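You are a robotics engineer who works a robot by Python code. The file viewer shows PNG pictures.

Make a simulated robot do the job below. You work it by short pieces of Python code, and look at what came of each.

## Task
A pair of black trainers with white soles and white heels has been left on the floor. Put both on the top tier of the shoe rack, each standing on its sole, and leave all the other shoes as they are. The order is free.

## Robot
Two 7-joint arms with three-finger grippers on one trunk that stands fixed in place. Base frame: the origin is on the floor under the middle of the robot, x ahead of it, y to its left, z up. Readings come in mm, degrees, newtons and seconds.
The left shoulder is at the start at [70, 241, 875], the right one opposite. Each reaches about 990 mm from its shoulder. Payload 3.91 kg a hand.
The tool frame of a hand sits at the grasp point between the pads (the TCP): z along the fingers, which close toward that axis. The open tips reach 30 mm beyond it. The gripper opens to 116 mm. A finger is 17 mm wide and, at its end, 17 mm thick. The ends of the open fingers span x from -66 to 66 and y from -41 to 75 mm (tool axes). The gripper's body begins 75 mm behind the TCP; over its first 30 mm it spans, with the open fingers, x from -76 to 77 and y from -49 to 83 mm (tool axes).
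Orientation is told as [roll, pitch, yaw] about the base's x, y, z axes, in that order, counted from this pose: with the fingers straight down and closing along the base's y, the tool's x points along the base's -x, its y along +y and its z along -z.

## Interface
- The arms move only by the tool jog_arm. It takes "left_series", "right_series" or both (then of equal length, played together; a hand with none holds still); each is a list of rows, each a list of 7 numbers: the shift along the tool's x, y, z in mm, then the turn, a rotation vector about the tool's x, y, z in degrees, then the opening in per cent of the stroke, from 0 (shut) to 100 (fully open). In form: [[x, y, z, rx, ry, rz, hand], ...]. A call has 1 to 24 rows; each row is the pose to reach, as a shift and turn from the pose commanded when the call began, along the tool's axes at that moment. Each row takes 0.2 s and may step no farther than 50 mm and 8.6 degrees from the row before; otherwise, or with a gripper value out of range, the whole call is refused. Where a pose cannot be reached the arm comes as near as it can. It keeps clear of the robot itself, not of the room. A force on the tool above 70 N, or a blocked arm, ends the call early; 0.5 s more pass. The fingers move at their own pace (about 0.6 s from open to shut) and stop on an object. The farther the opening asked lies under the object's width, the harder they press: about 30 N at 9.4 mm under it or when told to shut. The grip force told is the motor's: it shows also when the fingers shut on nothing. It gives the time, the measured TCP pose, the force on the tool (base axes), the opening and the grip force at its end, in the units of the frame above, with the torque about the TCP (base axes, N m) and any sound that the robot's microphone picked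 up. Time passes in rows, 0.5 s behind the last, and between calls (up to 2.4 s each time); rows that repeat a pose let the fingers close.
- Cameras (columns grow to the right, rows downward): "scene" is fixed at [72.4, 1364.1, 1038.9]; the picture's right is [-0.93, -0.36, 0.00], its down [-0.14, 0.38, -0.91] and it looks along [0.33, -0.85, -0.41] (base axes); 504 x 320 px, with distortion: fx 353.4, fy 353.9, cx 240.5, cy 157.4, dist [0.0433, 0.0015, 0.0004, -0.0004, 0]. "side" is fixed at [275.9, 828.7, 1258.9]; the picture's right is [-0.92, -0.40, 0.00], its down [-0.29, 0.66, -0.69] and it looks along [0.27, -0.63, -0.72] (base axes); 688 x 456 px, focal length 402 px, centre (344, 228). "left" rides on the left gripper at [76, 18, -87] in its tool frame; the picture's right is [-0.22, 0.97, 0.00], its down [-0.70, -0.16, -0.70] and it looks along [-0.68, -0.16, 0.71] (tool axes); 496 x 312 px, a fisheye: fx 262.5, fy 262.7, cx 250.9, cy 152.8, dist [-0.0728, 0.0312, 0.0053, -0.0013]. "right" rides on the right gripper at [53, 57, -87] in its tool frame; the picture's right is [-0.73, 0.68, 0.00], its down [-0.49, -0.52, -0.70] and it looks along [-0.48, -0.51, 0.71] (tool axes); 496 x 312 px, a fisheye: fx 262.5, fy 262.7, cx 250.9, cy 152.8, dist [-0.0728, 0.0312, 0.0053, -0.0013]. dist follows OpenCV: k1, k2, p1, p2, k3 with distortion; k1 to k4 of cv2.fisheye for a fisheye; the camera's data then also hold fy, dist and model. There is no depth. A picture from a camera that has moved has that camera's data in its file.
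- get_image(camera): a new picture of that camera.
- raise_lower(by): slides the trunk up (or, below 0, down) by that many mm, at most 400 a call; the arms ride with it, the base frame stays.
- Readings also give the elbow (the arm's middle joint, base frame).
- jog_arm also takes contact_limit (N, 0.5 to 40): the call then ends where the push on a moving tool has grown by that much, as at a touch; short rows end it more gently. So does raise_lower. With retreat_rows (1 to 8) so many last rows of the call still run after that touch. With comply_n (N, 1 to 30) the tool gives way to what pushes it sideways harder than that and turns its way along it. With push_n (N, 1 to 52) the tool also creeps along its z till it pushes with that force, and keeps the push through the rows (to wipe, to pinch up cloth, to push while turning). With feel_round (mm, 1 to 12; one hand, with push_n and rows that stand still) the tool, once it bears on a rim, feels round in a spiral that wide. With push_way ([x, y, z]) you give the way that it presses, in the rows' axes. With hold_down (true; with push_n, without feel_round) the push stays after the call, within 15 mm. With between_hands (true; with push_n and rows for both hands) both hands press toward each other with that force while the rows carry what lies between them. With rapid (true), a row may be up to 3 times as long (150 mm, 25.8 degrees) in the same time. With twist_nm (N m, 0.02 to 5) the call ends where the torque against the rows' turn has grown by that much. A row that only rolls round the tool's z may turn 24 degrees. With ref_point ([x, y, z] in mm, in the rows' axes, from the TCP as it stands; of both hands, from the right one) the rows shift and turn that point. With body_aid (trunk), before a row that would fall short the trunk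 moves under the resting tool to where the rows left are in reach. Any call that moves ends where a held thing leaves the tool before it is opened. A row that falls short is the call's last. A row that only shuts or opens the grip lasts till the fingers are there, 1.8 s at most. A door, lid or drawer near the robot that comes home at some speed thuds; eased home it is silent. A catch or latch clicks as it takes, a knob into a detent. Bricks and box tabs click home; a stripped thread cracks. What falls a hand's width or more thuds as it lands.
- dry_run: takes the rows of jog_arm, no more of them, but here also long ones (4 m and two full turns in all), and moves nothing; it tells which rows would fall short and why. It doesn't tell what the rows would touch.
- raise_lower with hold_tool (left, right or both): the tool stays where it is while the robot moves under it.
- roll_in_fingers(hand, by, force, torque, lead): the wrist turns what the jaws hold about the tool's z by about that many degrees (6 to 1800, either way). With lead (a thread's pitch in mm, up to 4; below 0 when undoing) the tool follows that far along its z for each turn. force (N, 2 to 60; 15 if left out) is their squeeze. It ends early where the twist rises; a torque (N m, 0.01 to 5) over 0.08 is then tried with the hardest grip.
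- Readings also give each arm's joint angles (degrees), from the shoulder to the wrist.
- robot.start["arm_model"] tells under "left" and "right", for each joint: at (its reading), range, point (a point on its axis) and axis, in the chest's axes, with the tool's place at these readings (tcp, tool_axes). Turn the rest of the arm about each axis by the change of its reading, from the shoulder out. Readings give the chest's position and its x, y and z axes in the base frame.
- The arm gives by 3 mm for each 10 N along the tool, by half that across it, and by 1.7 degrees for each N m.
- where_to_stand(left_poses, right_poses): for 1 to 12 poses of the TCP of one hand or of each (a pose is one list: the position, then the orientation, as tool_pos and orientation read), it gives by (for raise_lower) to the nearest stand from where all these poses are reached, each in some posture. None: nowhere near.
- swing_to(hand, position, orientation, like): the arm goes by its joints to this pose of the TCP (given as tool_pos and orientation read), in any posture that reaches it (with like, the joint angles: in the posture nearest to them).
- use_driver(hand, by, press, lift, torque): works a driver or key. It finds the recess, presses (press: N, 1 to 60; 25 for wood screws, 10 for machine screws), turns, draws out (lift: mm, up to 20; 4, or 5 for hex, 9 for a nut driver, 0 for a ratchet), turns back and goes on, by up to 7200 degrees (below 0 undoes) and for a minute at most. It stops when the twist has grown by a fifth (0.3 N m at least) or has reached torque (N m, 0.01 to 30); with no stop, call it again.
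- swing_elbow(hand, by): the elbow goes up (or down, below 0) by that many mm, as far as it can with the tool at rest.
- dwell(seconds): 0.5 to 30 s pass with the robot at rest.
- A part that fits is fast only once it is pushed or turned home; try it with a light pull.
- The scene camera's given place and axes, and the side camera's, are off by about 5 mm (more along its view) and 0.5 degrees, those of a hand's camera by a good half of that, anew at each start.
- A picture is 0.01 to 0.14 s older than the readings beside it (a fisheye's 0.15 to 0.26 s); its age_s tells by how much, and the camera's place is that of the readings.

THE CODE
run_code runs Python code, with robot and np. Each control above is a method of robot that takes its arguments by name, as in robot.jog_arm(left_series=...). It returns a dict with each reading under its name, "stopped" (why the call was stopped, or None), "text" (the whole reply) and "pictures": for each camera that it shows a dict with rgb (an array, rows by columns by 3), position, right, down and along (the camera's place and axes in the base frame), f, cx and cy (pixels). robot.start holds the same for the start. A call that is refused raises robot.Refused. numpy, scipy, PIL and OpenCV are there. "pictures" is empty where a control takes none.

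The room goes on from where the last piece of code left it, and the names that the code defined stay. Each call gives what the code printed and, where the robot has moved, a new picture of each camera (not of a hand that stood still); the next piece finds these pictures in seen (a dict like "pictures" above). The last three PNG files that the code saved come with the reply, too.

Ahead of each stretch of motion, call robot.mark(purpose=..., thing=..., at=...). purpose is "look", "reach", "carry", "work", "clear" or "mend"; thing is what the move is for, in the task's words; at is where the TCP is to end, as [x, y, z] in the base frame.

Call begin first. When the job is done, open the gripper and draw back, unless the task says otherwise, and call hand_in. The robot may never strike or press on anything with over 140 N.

Request:
begin()

```text
The code runs in /workdir/runs/start0.
t: 0.0
left_tool_pos: [436.7, 365.8, 823.9]
left_orientation: [0.0, 0.2, 0.0]
left_contact_force: [0.2, -0.9, -0.1]
left_torque: [0.02, 0.0, -0.03]
left_finger_gap: 115.9
left_finger_force: 0.0
left_joint angles: [170.0, -17.9, -30.4, 122.7, 43.2, -70.1, -22.1]
left_elbow: [163.8, 143.0, 1219.8]
right_tool_pos: [708.8, -52.3, 854.1]
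right_orientation: [0.0, 0.0, 0.0]
right_contact_force: [-1.1, -0.1, 0.5]
right_torque: [0.01, -0.03, -0.03]
right_finger_gap: 116.2
right_finger_force: 0.0
right_joint angles: [138.7, -10.3, 13.6, 59.0, 26.6, -93.9, 45.4]
right_elbow: [333.3, -169.4, 1126.3]
trunk travel left (down, up): [-412.0, 428.0]
chest position: [4.7, -0.1, 874.5]
chest axes: [[1.0, -0.0002, -0.0038], [0.0002, 1.0, -0.0006], [0.0038, 0.0006, 1.0]]
at 0 s; pictures: scene, right, left, side
```

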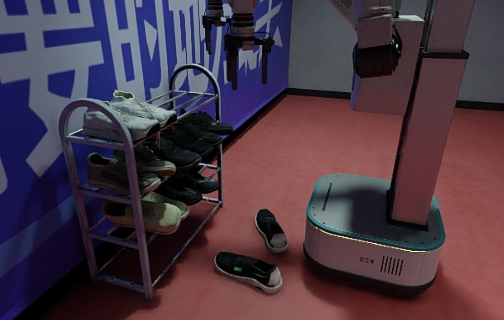

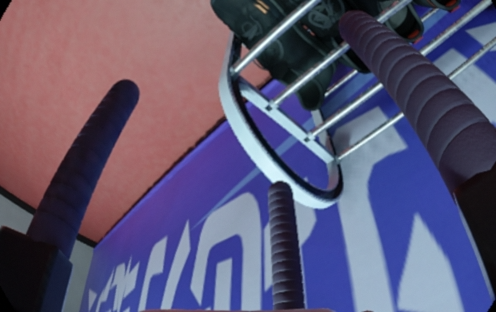

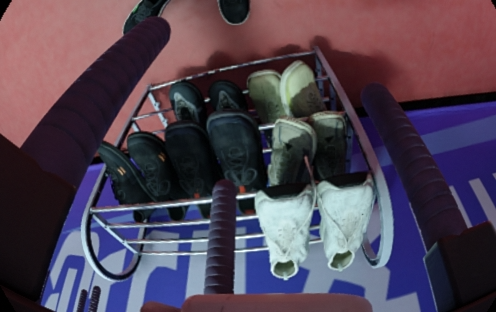

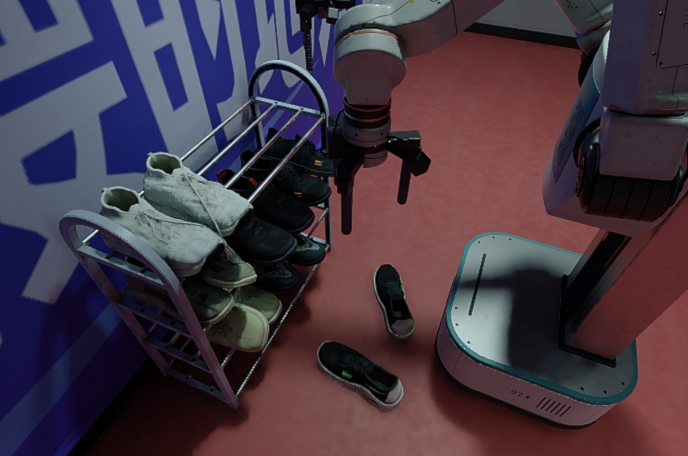

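```python
import cv2, json
from PIL import Image
print(robot.start.keys())
P=robot.start['pictures']
for k,v in P.items():
    print(k,{a:(b if a!='rgb' else b.shape) for a,b in v.items()})
print(robot.start['arm_model'])
def crop(p,box,s,name,g=0.7):
    im=p['rgb'][box[1]:box[3],box[0]:box[2]]
    im=cv2.resize(im,None,fx=s,fy=s,interpolation=cv2.INTER_CUBIC)
    im=(255*(im/255.)**g).astype(np.uint8)
    Image.fromarray(im).save(name)
crop(P['side'],(290,240,450,430),6,'a.png')
crop(P['scene'],(190,190,320,310),8,'b.png')
crop(P['side'],(40,40,360,430),3,'c.png')
```

```text
dict_keys(['stopped', 'text', 't', 'left_tool_pos', 'left_orientation', 'left_contact_force', 'left_torque', 'left_finger_gap', 'left_finger_force', 'left_joint angles', 'left_elbow', 'right_tool_pos', 'right_orientation', 'right_contact_force', 'right_torque', 'right_finger_gap', 'right_finger_force', 'right_joint angles', 'right_elbow', 'trunk travel left (down, up)', 'chest position', 'chest axes', 'pictures', 'arm_model'])
scene {'position': array([  72.4, 1364.1, 1038.9]), 'right': array([-0.9342, -0.3567,  0.    ]), 'down': array([-0.145 ,  0.3797, -0.9137]), 'along': array([ 0.3259, -0.8535, -0.4065]), 'f': 353.4, 'cx': 240.5, 'cy': 157.4, 'fy': 353.9, 'dist': array([ 0.0433,  0.0015,  0.0004, -0.0004,  0.    ]), 'model': 'radial', 'age_s': 0.052, 'rgb': (320, 504, 3)}
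right {'position': array([656.6,   3.8, 940.3]), 'right': array([ 7.326e-01,  6.807e-01, -7.000e-04]), 'down': array([ 0.487 , -0.5234,  0.6993]), 'along': array([ 0.4757, -0.5126, -0.7148]), 'f': 262.5, 'cx': 250.9, 'cy': 152.8, 'fy': 262.7, 'dist': array([-0.0728,  0.0312,  0.0053, -0.0013]), 'model': 'fisheye', 'age_s': 0.18, 'rgb': (312, 496, 3)}
left {'position': array([358.8, 383.4, 911. ]), 'right': array([ 2.245e-01,  9.745e-01, -2.000e-04]), 'down': array([ 0.6977, -0.1606,  0.6982]), 'along': array([ 0.6804, -0.1568, -0.7159]), 'f': 262.5, 'cx': 250.9, 'cy': 152.8, 'fy': 262.7, 'dist': array([-0.0728,  0.0312,  0.0053, -0.0013]), 'model': 'fisheye', 'age_s': 0.19, 'rgb': (312, 496, 3)}
side {'position': array([ 275.9,  828.7, 1258.9]), 'right': array([-0.9178, -0.397 ,  0.    ]), 'down': array([-0.2868,  0.663 , -0.6915]), 'along': array([ 0.2746, -0.6347, -0.7223]), 'f': 402.3, 'cx': 344.0, 'cy': 228.0, 'age_s': 0.094, 'rgb': (456, 688, 3)}
{'left': {'at': [170.03, -17.87, -30.4, 122.71, 43.24, -70.11, -22.12], 'range': [[-66.0, 170.0], [-23.0, 147.0], [-147.0, 147.0], [2.0, 144.0], [-164.0, 164.0], [-164.0, 164.0], [-172.0, 172.0]], 'point': [[66.7, 164.5, 0.7], [66.7, 240.4, 0.8], [84.6, 206.3, 104.9], [154.9, 142.3, 348.1], [255.8, 213.6, 311.4], [428.2, 365.1, 178.7], [428.6, 365.1, 123.7]], 'axis': [[0.0, -1.0, -0.0006], [-0.9855, -0.0001, 0.1694], [-0.1613, 0.3075, -0.9378], [-0.4538, 0.8207, 0.3472], [-0.6502, -0.5714, 0.5007], [0.3225, -0.8026, 0.5019], [-0.0066, -0.0005, 1.0]], 'slides': [False, False, False, False, False, False, False], 'tcp': [429.7, 365.2, -46.3], 'tool_axes': [[-1.0, 0.0003, -0.0066], [0.0003, 1.0, 0.0005], [0.0066, 0.0005, -1.0]]}, 'right': {'at': [138.68, -10.27, 13.64, 59.03, 26.62, -93.85, 45.42], 'range': [[-66.0, 170.0], [-23.0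, 147.0], [-147.0, 147.0], [2.0, 144.0], [-164.0, 164.0], [-164.0, 164.0], [-172.0, 172.0]], 'point': [[66.7, -165.6, 0.5], [66.7, -241.5, 0.5], [138.5, -221.8, 82.8], [329.0, -168.1, 253.1], [452.2, -130.8, 260.9], [700.6, -53.7, 209.7], [701.0, -53.6, 154.7]], 'axis': [[0.0, -1.0, -0.0006], [0.7535, 0.0004, -0.6574], [0.6469, 0.1779, 0.7416], [-0.2917, 0.9562, 0.0251], [0.937, 0.2909, -0.1932], [0.62, -0.6075, -0.4966], [0.0067, 0.0009, -1.0]], 'slides': [False, False, False, False, False, False, False], 'tcp': [702.1, -53.5, -15.3], 'tool_axes': [[-1.0, 0.0002, -0.0067], [0.0002, 1.0, 0.0009], [0.0067, 0.0009, -1.0]]}}
at 0 s; pictures: a.png, b.png, c.png
```

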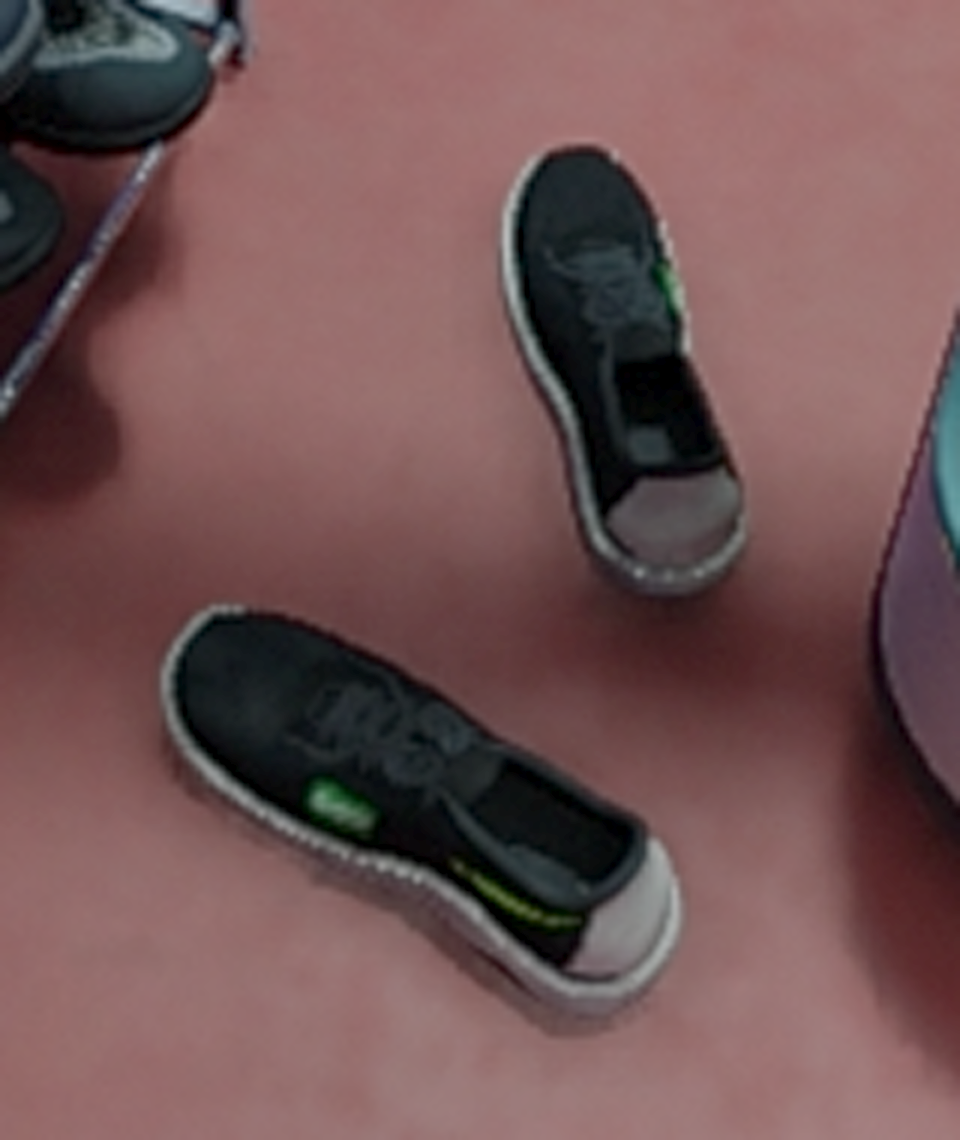

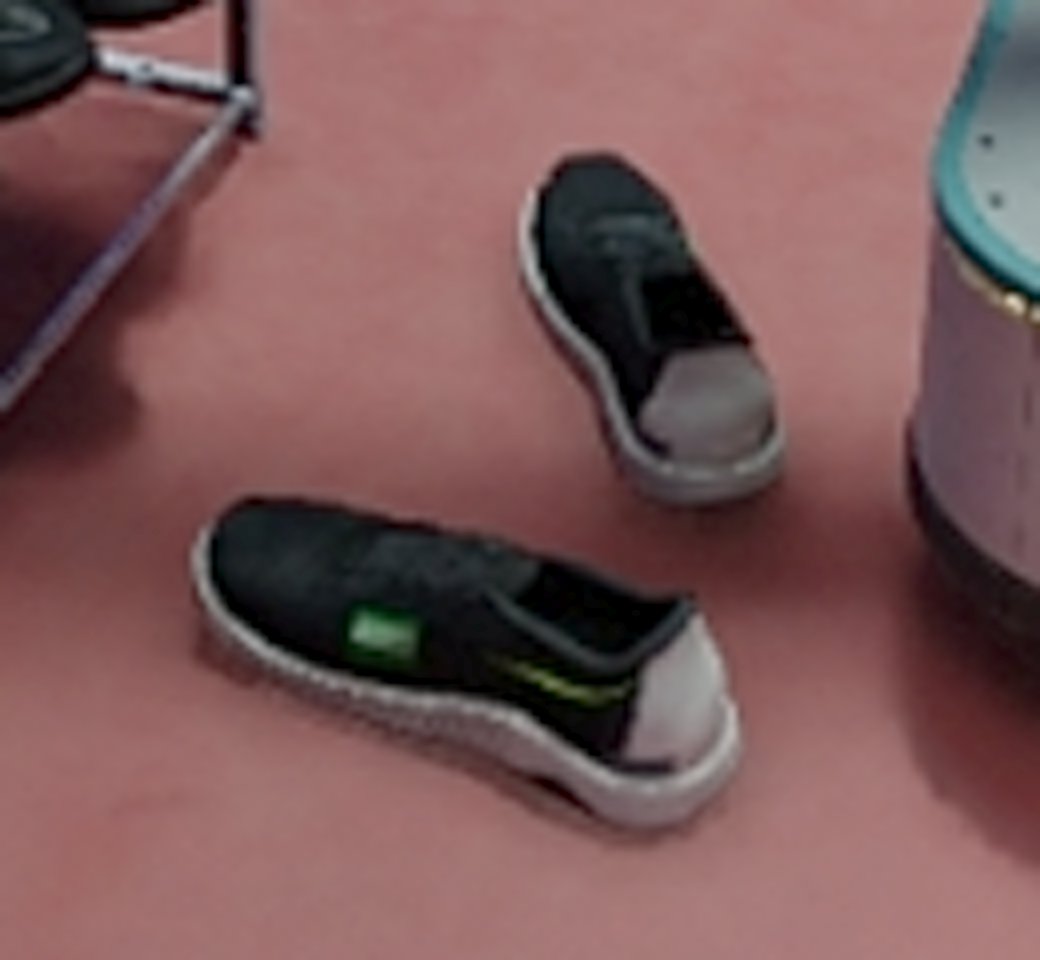

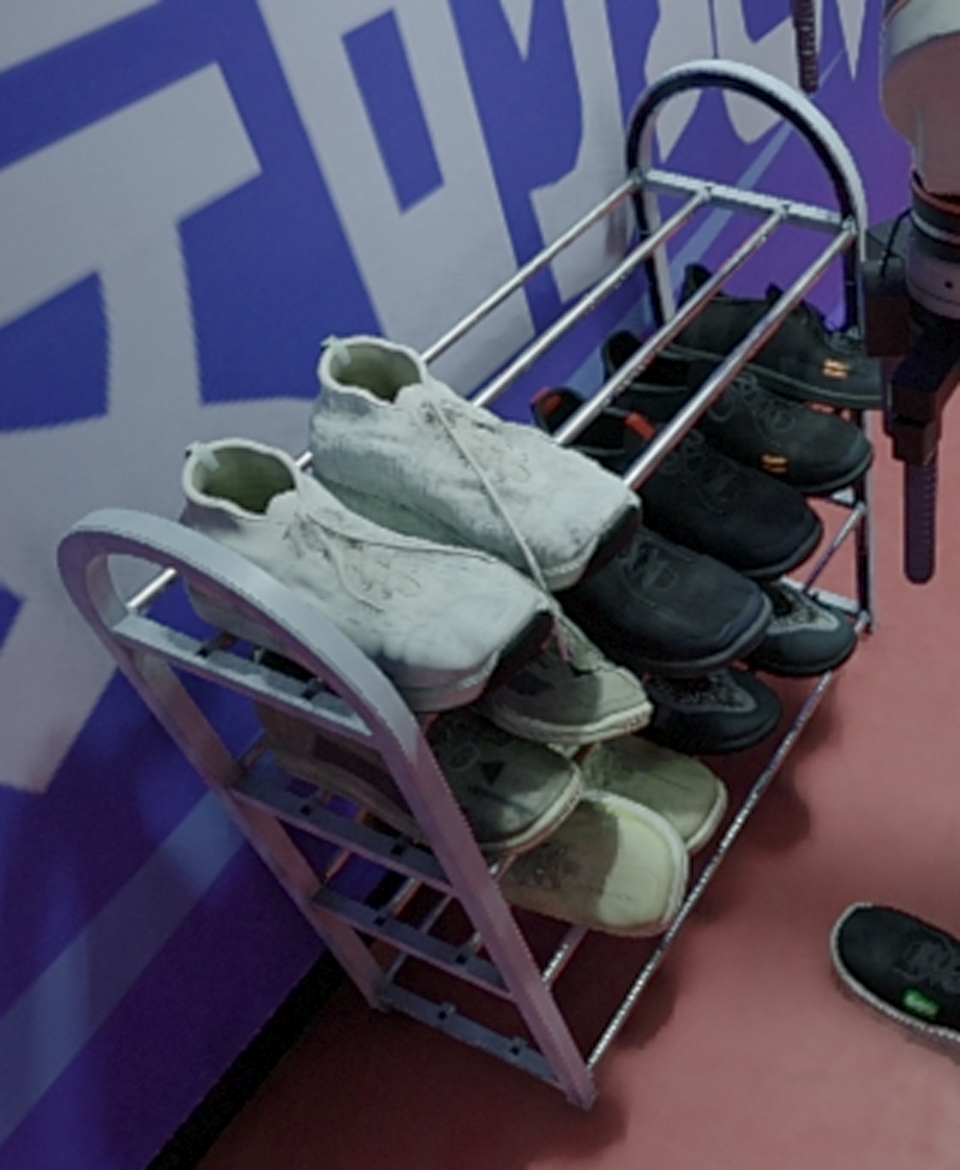

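```python
from scipy.spatial.transform import Rotation as Rot
from scipy.optimize import least_squares
def K(p): return np.array([[p['f'],0,p['cx']],[0,p.get('fy',p['f']),p['cy']],[0,0,1.]])
def Rc(p): return np.array([p['right'],p['down'],p['along']])
def ray(p,u,v):
    pt=np.array([[[u,v]]],float)
    m=p.get('model')
    if m=='fisheye': n=cv2.fisheye.undistortPoints(pt,K(p),np.array(p['dist']))[0,0]
    elif m=='radial': n=cv2.undistortPoints(pt,K(p),np.array(p['dist']))[0,0]
    else: n=np.array([(u-p['cx'])/p['f'],(v-p['cy'])/p['f']])
    d=Rc(p).T@np.array([n[0],n[1],1.]); return np.array(p['position'],float),d/np.linalg.norm(d)
def proj(p,X):
    X=np.atleast_2d(np.array(X,float)); c=(X-p['position'])@Rc(p).T
    m=p.get('model')
    if m=='fisheye':
        r=np.hypot(c[:,0],c[:,1]); th=np.arctan2(r,c[:,2]); k=p['dist']
        td=th*(1+k[0]*th**2+k[1]*th**4+k[2]*th**6+k[3]*th**8)
        return np.c_[p['cx']+p['f']*td*c[:,0]/r,p['cy']+p['fy']*td*c[:,1]/r]
    return cv2.projectPoints(c,np.zeros(3),np.zeros(3),K(p),np.array(p['dist']) if m=='radial' else None)[0][:,0]
def onz(p,u,v,z):
    o,d=ray(p,u,v); return o+d*(z-o[2])/d[2]
def tri(*obs):
    A=np.zeros((3,3));b=np.zeros(3);rs=[]
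    for p,u,v in obs:
        o,d=ray(p,u,v);M=np.eye(3)-np.outer(d,d);A+=M;b+=M@o;rs.append((o,M))
    X=np.linalg.solve(A,b); return X.round(1),[round(float(np.linalg.norm(M@(X-o))),1) for o,M in rs]
def cropg(p,box,s,name,g=0.7,step=10,pts=None,lines=None):
    im=p['rgb'][box[1]:box[3],box[0]:box[2]]
    im=cv2.resize(im,None,fx=s,fy=s,interpolation=cv2.INTER_CUBIC)
    im=(255*(im/255.)**g).astype(np.uint8).copy()
    f=lambda u,v:(int(round((u-box[0]+.5)*s)),int(round((v-box[1]+.5)*s)))
    for u in range((box[0]//step+1)*step,box[2],step):
        x=f(u,0)[0]; cv2.line(im,(x,0),(x,8),(255,255,0),1); cv2.putText(im,str(u),(x-12,20),0,0.4,(255,255,0),1)
    for v in range((box[1]//step+1)*step,box[3],step):
        y=f(0,v)[1]; cv2.line(im,(0,y),(8,y),(255,255,0),1); cv2.putText(im,str(v),(10,y+4),0,0.4,(255,255,0),1)
    if pts is not None:
        for q in proj(p,pts): cv2.circle(im,f(*q),3,(0,255,255),-1)
    if lines is not None:
        for L in lines:
            L=np.array(L,float); LL=np.vstack([np.linspace(L[i],L[i+1],12) for i in range(len(L)-1)])
            q=np.array([f(*a) for a in proj(p,LL)],np.int32); cv2.polylines(im,[q],False,(0,255,0),1)
    Image.fromarray(im).save(name)
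cropg(P['scene'],(50,50,250,310),5,'a.png')
cropg(P['left'],(60,0,420,300),3,'b.png',step=20)
cropg(P['right'],(200,0,496,220),4,'c.png',step=20)
```

```text
at 0 s; pictures: a.png, b.png, c.png
```

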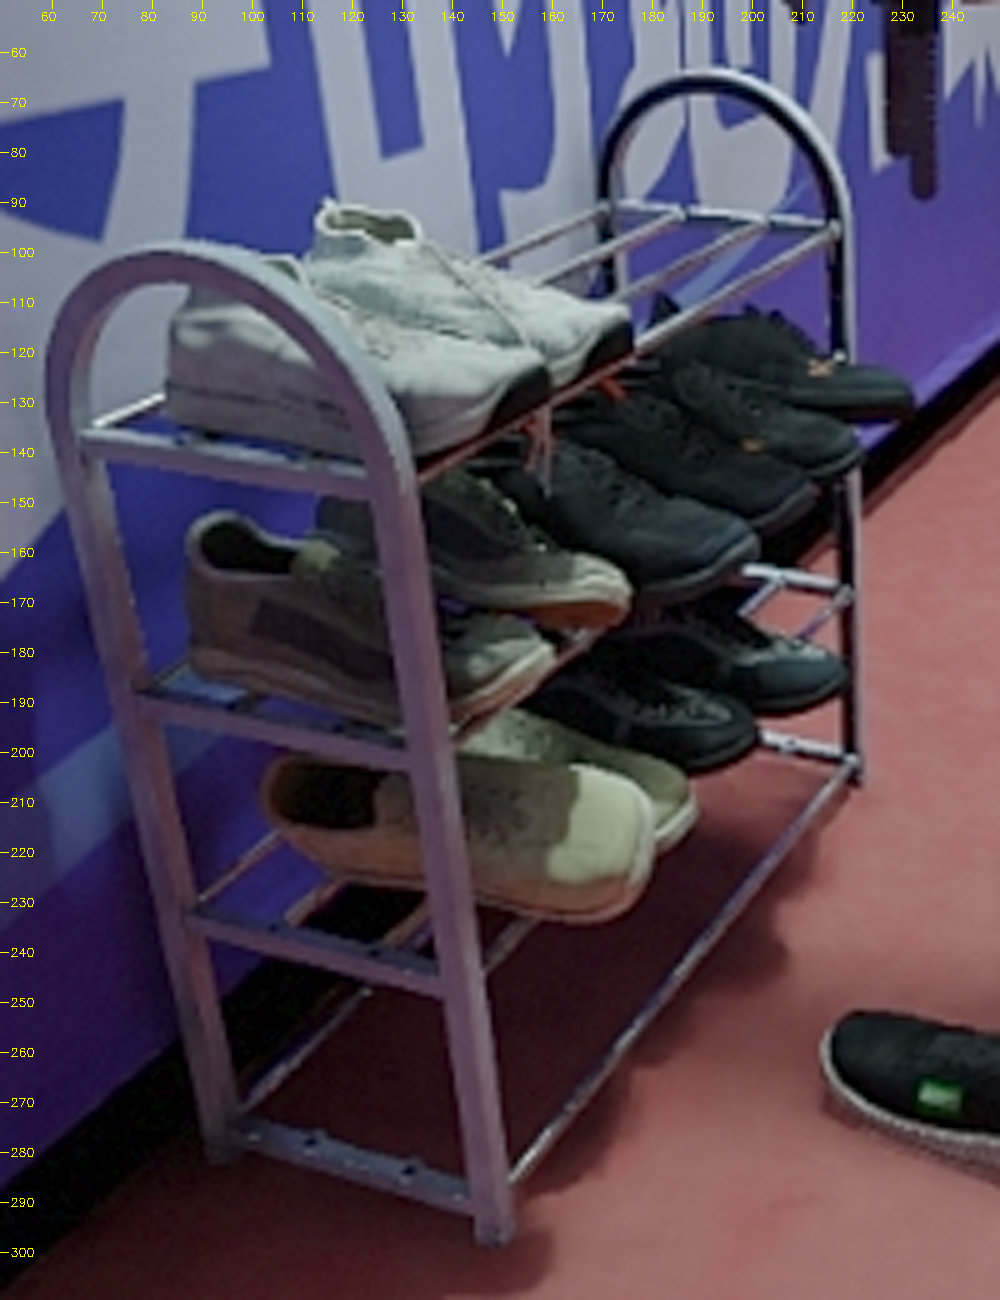

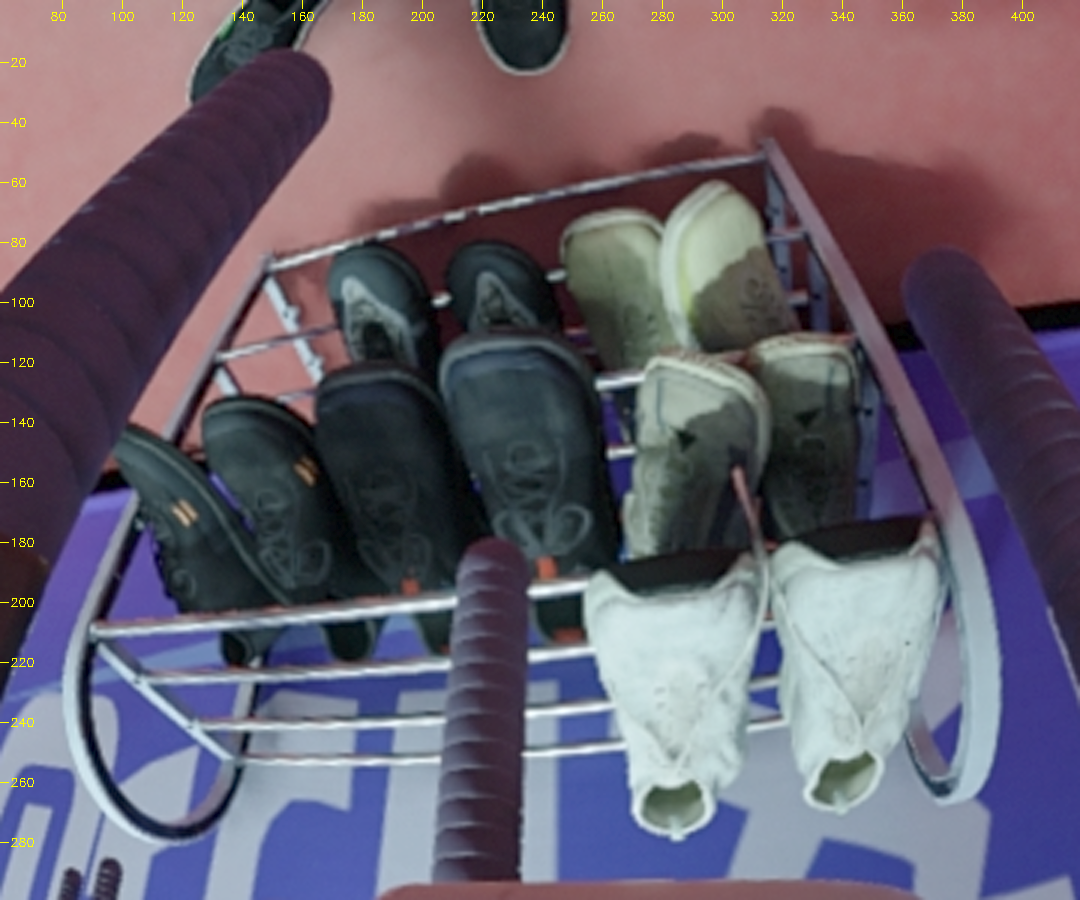

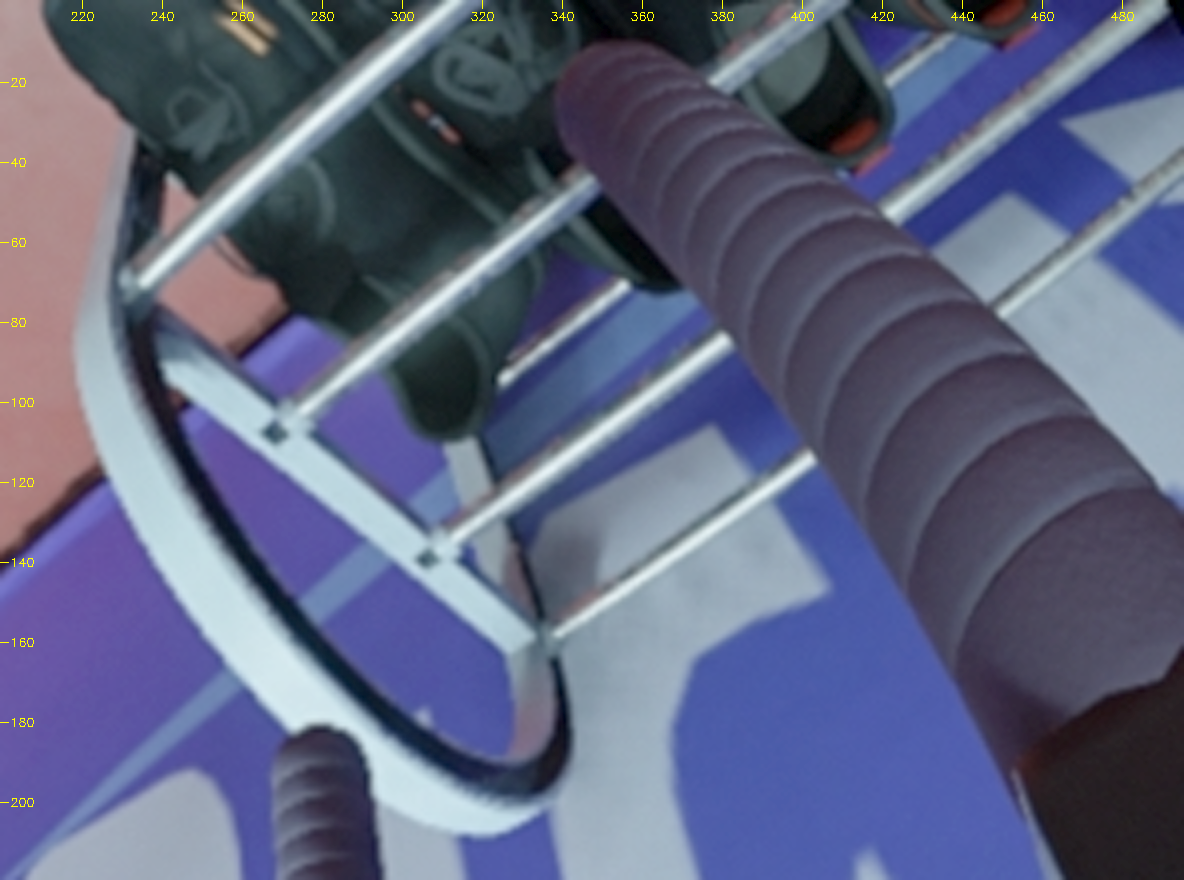

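```python
S,D,L,Rr=P['scene'],P['side'],P['left'],P['right']
for n,a,b,c,d in [('f',(216.5,95.5),(322.2,116.8),(91.2,210.2),(233.3,71.3)),('2',(202,94),(300.2,110.2),(107.2,226.2),(273.8,103.3)),('3',(186,92.3),(274.5,104.5),(125.2,241.8),(311.3,135.3)),('b',(171,91),(251.8,99.5),(137.8,252.8),(336.5,158.8))]:
    print(n,tri((S,*a),(D,*b),(L,*c),(Rr,*d)))
print('near back',tri((S,68,135),(D,40+130/3-.5,40+610/3-.5)))
print('near foot front',tri((S,148.5,298),(D,40+583/3-.5,40+1105/3-.5),(L,60+768/3,143/3)))
print('far foot front',tri((S,221,206),(D,40+868/3-.5,40+632/3-.5)))
print('arch top far',tri((S,193,64),(D,40+720/3,40+65/3),(L,60+150/3,838/3)))
print('white inner heel tab',tri((S,115,90),(D,40+332/3,40+342/3),(L,60+677/3,835/3)))
print('white inner toe corner',tri((S,175,111),(D,40+637/3,40+492/3),(L,60+592/3,575/3)))
# trainers
sd=lambda x,y:(D,290+x/6-.5,240+y/6-.5)
sc=lambda x,y:(S,190+x/8-.5,190+y/8-.5)
print('A heel top',tri(sd(640,835),sc(688,603)))
print('A tongue top',tri(sd(497,765),sc(535,568)))
print('A logo',tri(sd(340,806),sc(385,632)))
print('A toe',tri(sd(185,635),sc(210,530)))
print('B heel top',tri(sd(685,472),sc(712,345)))
print('B tongue',tri(sd(648,356),sc(672,275)))
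print('B toe',tri(sd(570,148),sc(590,155)))
for n,pts in [('A',[(215,608),(165,670),(185,745),(270,825),(400,875),(500,955),(590,1000),(660,970),(680,900),(655,840)]),('B',[(545,155),(505,230),(520,330),(570,420),(590,530),(660,582),(740,540),(743,490),(685,320),(665,225),(615,155)])]:
    print(n,[onz(*sd(*q),25).round()[:2].tolist() for q in pts])
# ortho views
def ortho(p,z,xr,yr,s=2):
    xs=np.arange(xr[1],xr[0],-1/s); ys=np.arange(yr[1],yr[0],-1/s)
    X,Y=np.meshgrid(xs,ys,indexing='ij'); q=proj(p,np.c_[X.ravel(),Y.ravel(),np.full(X.size,z)]).astype(np.float32).reshape(*X.shape,2)
    im=cv2.remap(p['rgb'],q[...,0],q[...,1],cv2.INTER_CUBIC); im=(255*(im/255.)**.7).astype(np.uint8).copy()
    for x in range(int(np.ceil(xr[0]/50)*50),xr[1],50):
        r=int((xr[1]-x)*s); cv2.line(im,(0,r),(im.shape[1],r),(120,160,160),1); cv2.putText(im,str(x),(2,r-2),0,.4,(255,255,0),1)
    for y in range(int(np.ceil(yr[0]/50)*50),yr[1],50):
        c=int((yr[1]-y)*s); cv2.line(im,(c,0),(c,im.shape[0]),(120,160,160),1); cv2.putText(im,str(y),(c+2,12),0,.4,(255,255,0),1)
    return im
Image.fromarray(ortho(D,25,(150,700),(-200,450),1.6)).save('a.png')
Image.fromarray(ortho(S,25,(150,700),(-200,450),1.6)).save('b.png')
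```

```text
f (array([ 753.6, -125.5,  622.4]), [9.9, 5.4, 9.0, 7.3])
2 (array([ 830.6, -128. ,  622.7]), [9.5, 4.9, 8.8, 5.9])
3 (array([ 920.4, -129. ,  621.8]), [8.2, 4.6, 7.5, 5.5])
b (array([1005.6, -134.4,  618.3]), [10.1, 5.1, 9.4, 6.3])
near back (array([1002.7,  530.3,  626.1]), [0.6, 0.6])
near foot front (array([751.5, 545.9,  10.5]), [4.8, 7.5, 10.2])
far foot front (array([ 746.8, -109. ,   36.6]), [0.7, 0.7])
arch top far (array([ 881.2, -124.6,  761.9]), [5.4, 5.6, 8.6])
white inner heel tab (array([955.8, 328.2, 729.9]), [6.3, 2.1, 8.4])
white inner toe corner (array([708.3, 319.2, 666. ]), [17.9, 3.7, 20.4])
A heel top (array([330.6, 318. , 115.5]), [1.5, 1.5])
A tongue top (array([409. , 308.1, 104.9]), [0.0, 0.0])
A logo (array([475.5, 345.7,  75.4]), [2.1, 2.1])
A toe (array([595.6, 284.2,  54.8]), [0.5, 0.5])
B heel top (array([371.9, 119.9, 118.2]), [0.5, 0.5])
B tongue (array([414.3,  49.8, 107.6]), [0.8, 0.8])
B toe (array([509.6, -96.9,  79.1]), [1.7, 1.7])
A [[595.0, 249.0], [604.0, 294.0], [575.0, 328.0], [516.0, 350.0], [443.0, 347.0], [382.0, 365.0], [333.0, 368.0], [306.0, 340.0], [307.0, 302.0], [328.0, 278.0]]
B [[535.0, -127.0], [538.0, -60.0], [503.0, 7.0], [453.0, 56.0], [419.0, 120.0], [372.0, 135.0], [338.0, 92.0], [346.0, 60.0], [412.0, -40.0], [446.0, -104.0], [493.0, -145.0]]
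at 0 s; pictures: a.png, b.png
```

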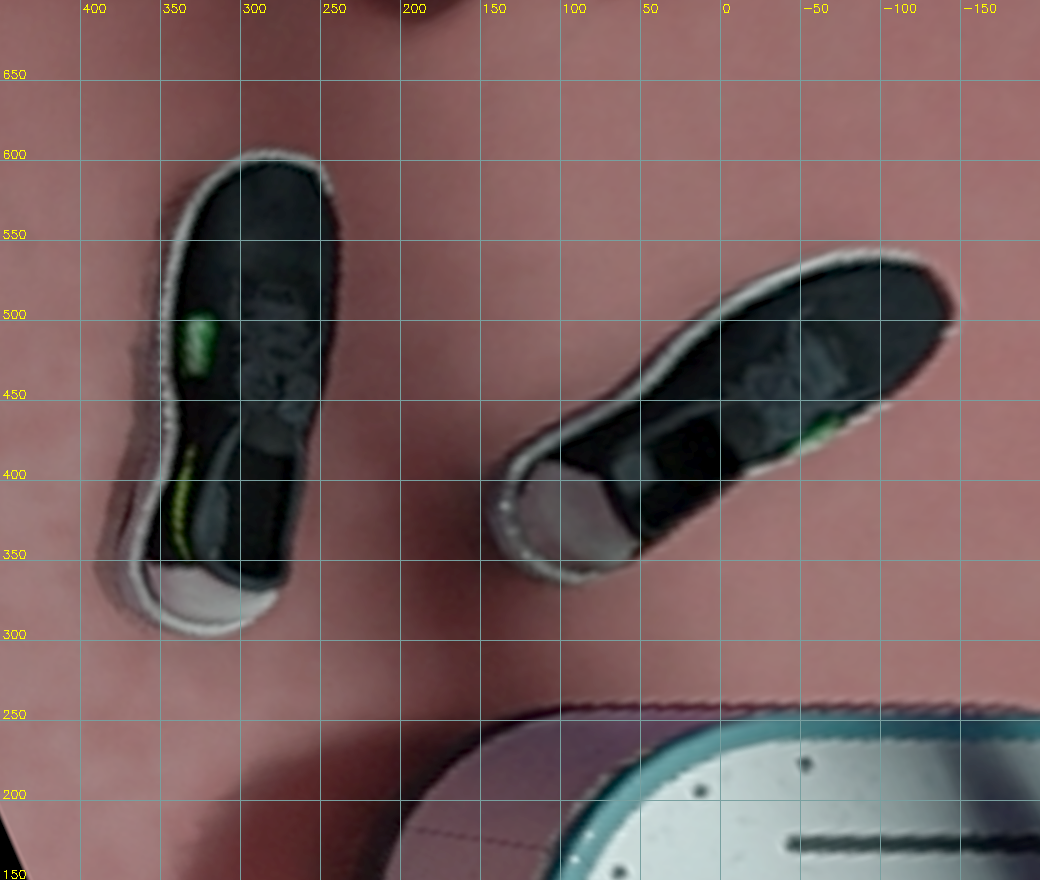

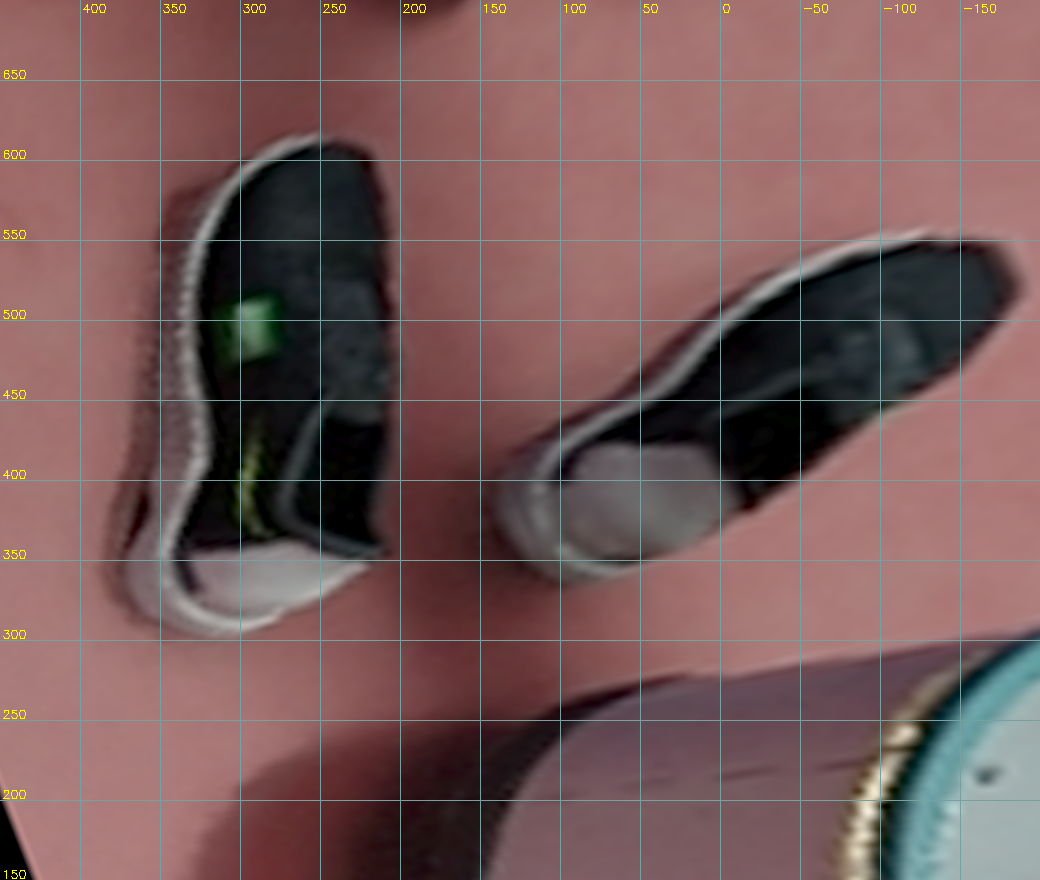

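```python
cropg(D,(40,330,260,456),5,'a.png')
cropg(D,(280,0,460,250),5,'b.png')
cropg(S,(180,0,330,110),7,'c.png')
R0=np.diag([-1.,1,-1])
def Rori(o): return Rot.from_euler('xyz',o,degrees=True).as_matrix()@R0
def oriR(R): return Rot.from_matrix(R@R0.T).as_euler('xyz',degrees=True)
AM=robot.start['arm_model']
def fk(h,q,chest=np.array([4.7,-0.1,874.5]),full=False):
    m=AM[h]; R=np.eye(3); t=np.zeros(3); pts=[]
    for i in range(7):
        a=np.array(m['axis'][i]); p=np.array(m['point'][i]); pts.append(R@p+t+chest)
        Ri=Rot.from_rotvec(a/np.linalg.norm(a)*np.radians(q[i]-m['at'][i])).as_matrix()
        t=t+R@(p-Ri@p); R=R@Ri
    X=R@np.array(m['tcp'])+t+chest; RR=R@np.array(m['tool_axes']).T
    return (X,RR,np.array(pts)) if full else (X,RR)
print(fk('left',robot.start['left_joint angles']))
for pit in (0,-10,-20,-30):
  for x in (790,820,850):
    o=[]
    for h,y in (('left',200),('right',60)):
        try:
            r=robot.where_to_stand(**{h+'_poses':[[x,y,700,0,pit,0]]}); o.append(r['text'][:90])
        except Exception as e: o.append(str(e))
    print(pit,x,o)
print(Rori([0,-20,0]))
```

```text
(array([434.39824718, 365.22113471, 828.13109281]), array([[-1.00000399e+00,  3.62820406e-04,  5.96114888e-03],
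       [ 3.69077102e-04,  9.99998819e-01,  1.60278800e-03],
       [-5.96071412e-03,  1.60296436e-03, -1.00000285e+00]]))
0 790 ['by: 0.0', 'by: None']
0 820 ['by: None', 'by: None']
0 850 ['by: None', 'by: None']
-10 790 ['by: 0.0', 'by: None']
-10 820 ['by: 0.0', 'by: None']
-10 850 ['by: None', 'by: None']
-20 790 ['by: 0.0', 'by: 0.0']
-20 820 ['by: 0.0', 'by: None']
-20 850 ['by: 0.0', 'by: None']
-30 790 ['by: 0.0', 'by: 0.0']
-30 820 ['by: 0.0', 'by: 0.0']
-30 850 ['by: 0.0', 'by: None']
[[-0.93969262  0.          0.34202014]
 [ 0.          1.          0.        ]
 [-0.34202014  0.         -0.93969262]]
at 0 s; pictures: scene, side, a.png, b.png, c.png
```

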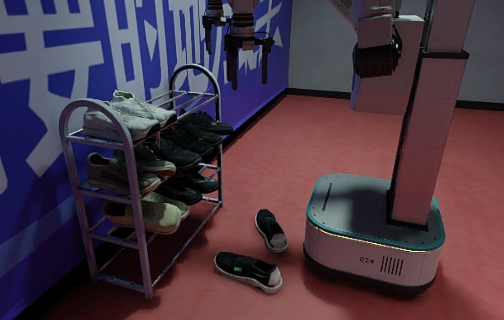

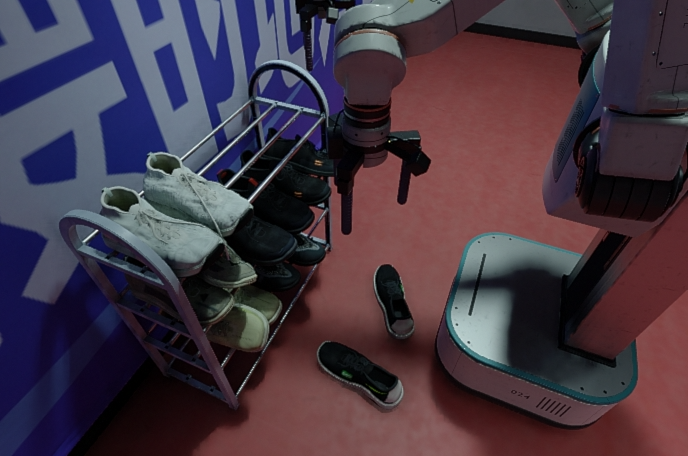

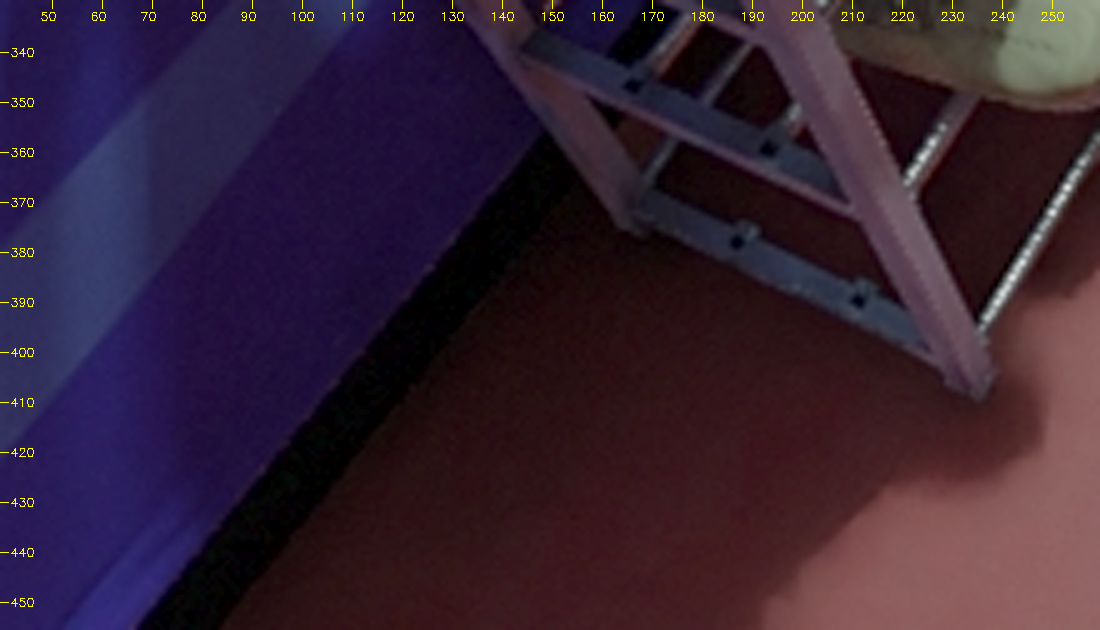

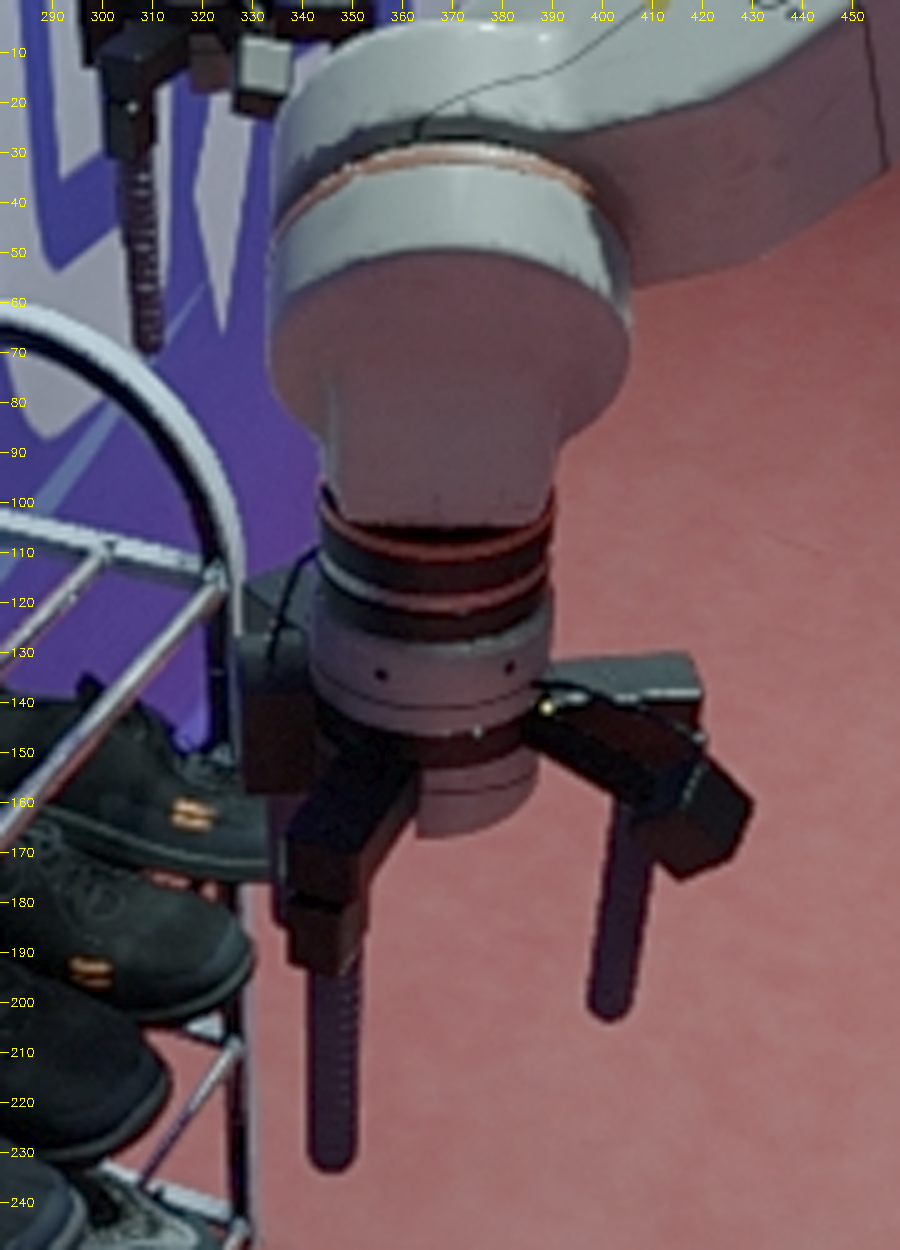

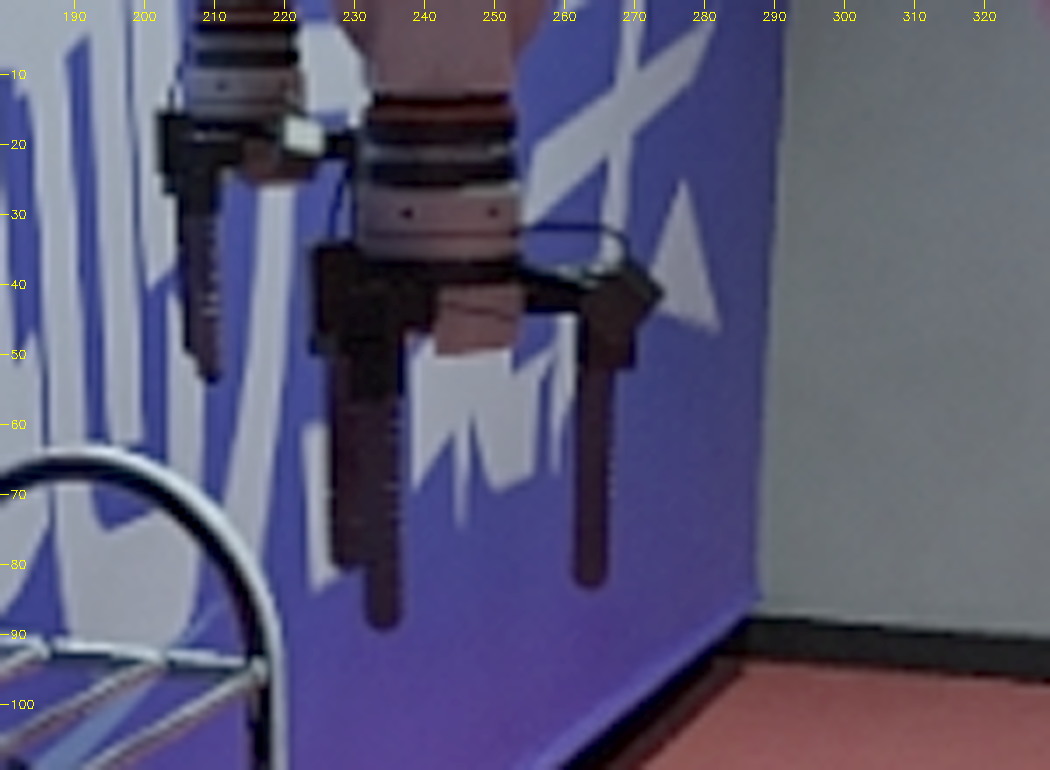

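```python
st=robot.start
def tips(pos,R,gap=116,z=21.5):
    r=gap/2+8.5
    return np.array([np.array(pos)+R@np.array([r*np.cos(a),r*np.sin(a),z]) for a in np.radians([90,-30,210])])
TL=tips(st['left_tool_pos'],Rori(st['left_orientation'])); TR=tips(st['right_tool_pos'],Rori(st['right_orientation']))
for n,p in P.items(): print(n,proj(p,TL).round(1).tolist(),proj(p,TR).round(1).tolist())
names=['scene','side','left','right']
def corr(p,c):
    q=dict(p); R=Rc(p); Rn=Rot.from_rotvec(np.radians(c[3:])).as_matrix()@R
    q['position']=np.array(p['position'])+R.T@c[:3]; q['right'],q['down'],q['along']=Rn; return q
known=[('side',TL[0],(346,229.2)),('side',TL[1],(401.4,199.6)),('side',TR[0],(309.4,67.5)),('scene',TL[0],(234,87)),('scene',TL[1],(263.7,81.2)),('scene',TL[2],(229,78.7)),('scene',TR[0],(209.3,52.5))]
free=[dict(scene=(216.5,95.5),side=(322.2,116.8),left=(91.2,210.2),right=(233.3,71.3)),dict(scene=(202,94),side=(300.2,110.2),left=(107.2,226.2),right=(273.8,103.3)),dict(scene=(186,92.3),side=(274.5,104.5),left=(125.2,241.8),right=(311.3,135.3)),dict(scene=(171,91),side=(251.8,99.5),left=(137.8,252.8),right=(336.5,158.8)),
 dict(scene=(115,90),side=(150.2,153.5),left=(285.2,277.8)),
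 dict(scene=(151.5,286),side=(235.5,396),left=(313.5,52)),
 dict(scene=(219.7,202.5),side=(327,247),left=(149.5,87.5)),
 dict(scene=(200,138.5),side=(297.8,193.6),left=(161.5,156),right=(261,7.5)),
 dict(scene=(213.5,123),side=(318.2,162.3),left=(121,170.7)),
 ]
X0=np.array([tri(*[(P[k],*v) for k,v in f.items()])[0] for f in free])
def res(x):
    C={n:corr(P[n],x[6*i:6*i+6]) for i,n in enumerate(names)}; X=x[24:].reshape(-1,3); r=[]
    for i,n in enumerate(names):
        s=1 if i<2 else .55
        r+=list(x[6*i:6*i+6]/(s*np.array([3.5,3.5,6,.35,.35,.35])))
    for n,Xk,uv in known: r+=list((proj(C[n],Xk)[0]-uv)/.7)
    for f,Xf in zip(free,X):
        for n,uv in f.items(): r+=list((proj(C[n],Xf)[0]-uv)/(1.0 if n!='right' else 2))
    return np.array(r)
sol=least_squares(res,np.r_[np.zeros(24),X0.ravel()],loss='soft_l1')
print(sol.x[:24].reshape(4,6).round(2)); print(sol.x[24:].reshape(-1,3).round(1)); print(res(sol.x)[24:].round(1))
CC={n:sol.x[6*i:6*i+6] for i,n in enumerate(names)}
S,D,L,Rr=[corr(P[n],CC[n]) for n in names]
print('wall foot',onz(D,84,455,0),onz(D,150,371,0),onz(S,286,93.5,0))
print('base front foot',onz(S,304,252,0),onz(D,435,352,0))
print('A heel top',tri(sd(640,835),sc(688,603)))
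print('A tongue top',tri(sd(497,765),sc(535,568)))
print('A logo',tri(sd(340,806),sc(385,632)))
print('A toe',tri(sd(185,635),sc(205,540),(L,235,23)))
print('B heel top',tri(sd(685,472),sc(712,345)))
print('B tongue',tri(sd(648,356),sc(672,275)))
print('B logo',tri(sd(672,288),(L,134.5,9)))
```

```text
scene [[237.7, 90.6], [267.3, 84.9], [232.2, 82.1]] [[212.7, 55.0], [234.9, 52.5], [210.4, 51.2]]
right [[442.9, -476.4], [284.2, -502.5], [428.3, -435.5]] [[354.6, 26.3], [125.9, 92.5], [280.0, 189.7]]
left [[374.6, 97.0], [149.6, 32.5], [223.1, 191.6]] [[95.6, 290.3], [44.5, 271.3], [83.0, 293.0]]
side [[350.3, 232.3], [405.2, 202.3], [342.1, 184.8]] [[312.5, 70.5], [351.5, 57.9], [309.7, 50.2]]
[[ 3.23  3.49 -3.17  0.37 -0.32 -0.24]
 [ 1.8   4.09  3.41  0.05 -0.44  0.25]
 [-0.49  0.35 -1.16  0.04  0.02 -0.01]
 [ 0.07 -0.55 -0.09 -0.07 -0.01 -0.04]]
[[ 749.5 -129.9  614.9]
 [ 825.2 -130.1  617.4]
 [ 913.8 -129.2  617.8]
 [ 996.9 -133.3  614.8]
 [ 945.3  328.   726. ]
 [ 744.2  524.4   41.3]
 [ 748.  -130.    25.9]
 [ 793.1  -16.9  396.9]
 [ 731.6  -50.7  506.5]]
[ 0.2  0.2  0.   0.  -0.3  0.1  0.5  0.3  0.3  0.4 -0.1  0.2  0.3 -0.9
 -0.  -0.1  0.5  0.  -0.  -0.1  0.5  0.1 -0.  -0.5 -0.1  0.4  0.2  0.1
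 -0.4  0.  -0.6 -0.5 -0.2  0.  -0.1 -0.1 -0.4 -0.3 -0.1 -0.2  0.3 -0.2
  1.1 -0.  -0.6 -0.1 -0.2  0.3  0.2  0.3 -0.1  0.7 -0.2 -0.   0.1 -0.
  0.  -0.1  0.3  0.3  0.4 -0.2  0.5  0.4 -0.3  7.1 -0.4 -2.4 -9.7 -0.6
 15.9 -0.8  0.2 -0.1 -0.3  0.2 -0.2  0. ]
wall foot [1055.23526785  819.17356381    0.        ] [1056.27870308  556.10192932    0.        ] [ 1008.21749308 -2673.05784662     0.        ]
base front foot [248.54443113  80.31051099   0.        ] [233.54266787 127.25206162   0.        ]
A heel top (array([320.9, 306. ,  90.1]), [0.4, 0.4])
A tongue top (array([400.4, 296.4,  79.8]), [1.8, 1.8])
A logo (array([467.9, 334.9,  50.5]), [0.1, 0.1])
A toe (array([589.1, 273.4,  24.7]), [3.8, 5.0, 3.5])
B heel top (array([362.4, 102.3,  90. ]), [1.0, 1.0])
B tongue (array([405.4,  30. ,  78.1]), [0.5, 0.5])
B logo (array([411.4, -44.9,  45.2]), [1.0, 1.0])
at 0 s; pictures: none, as the robot has not moved
```

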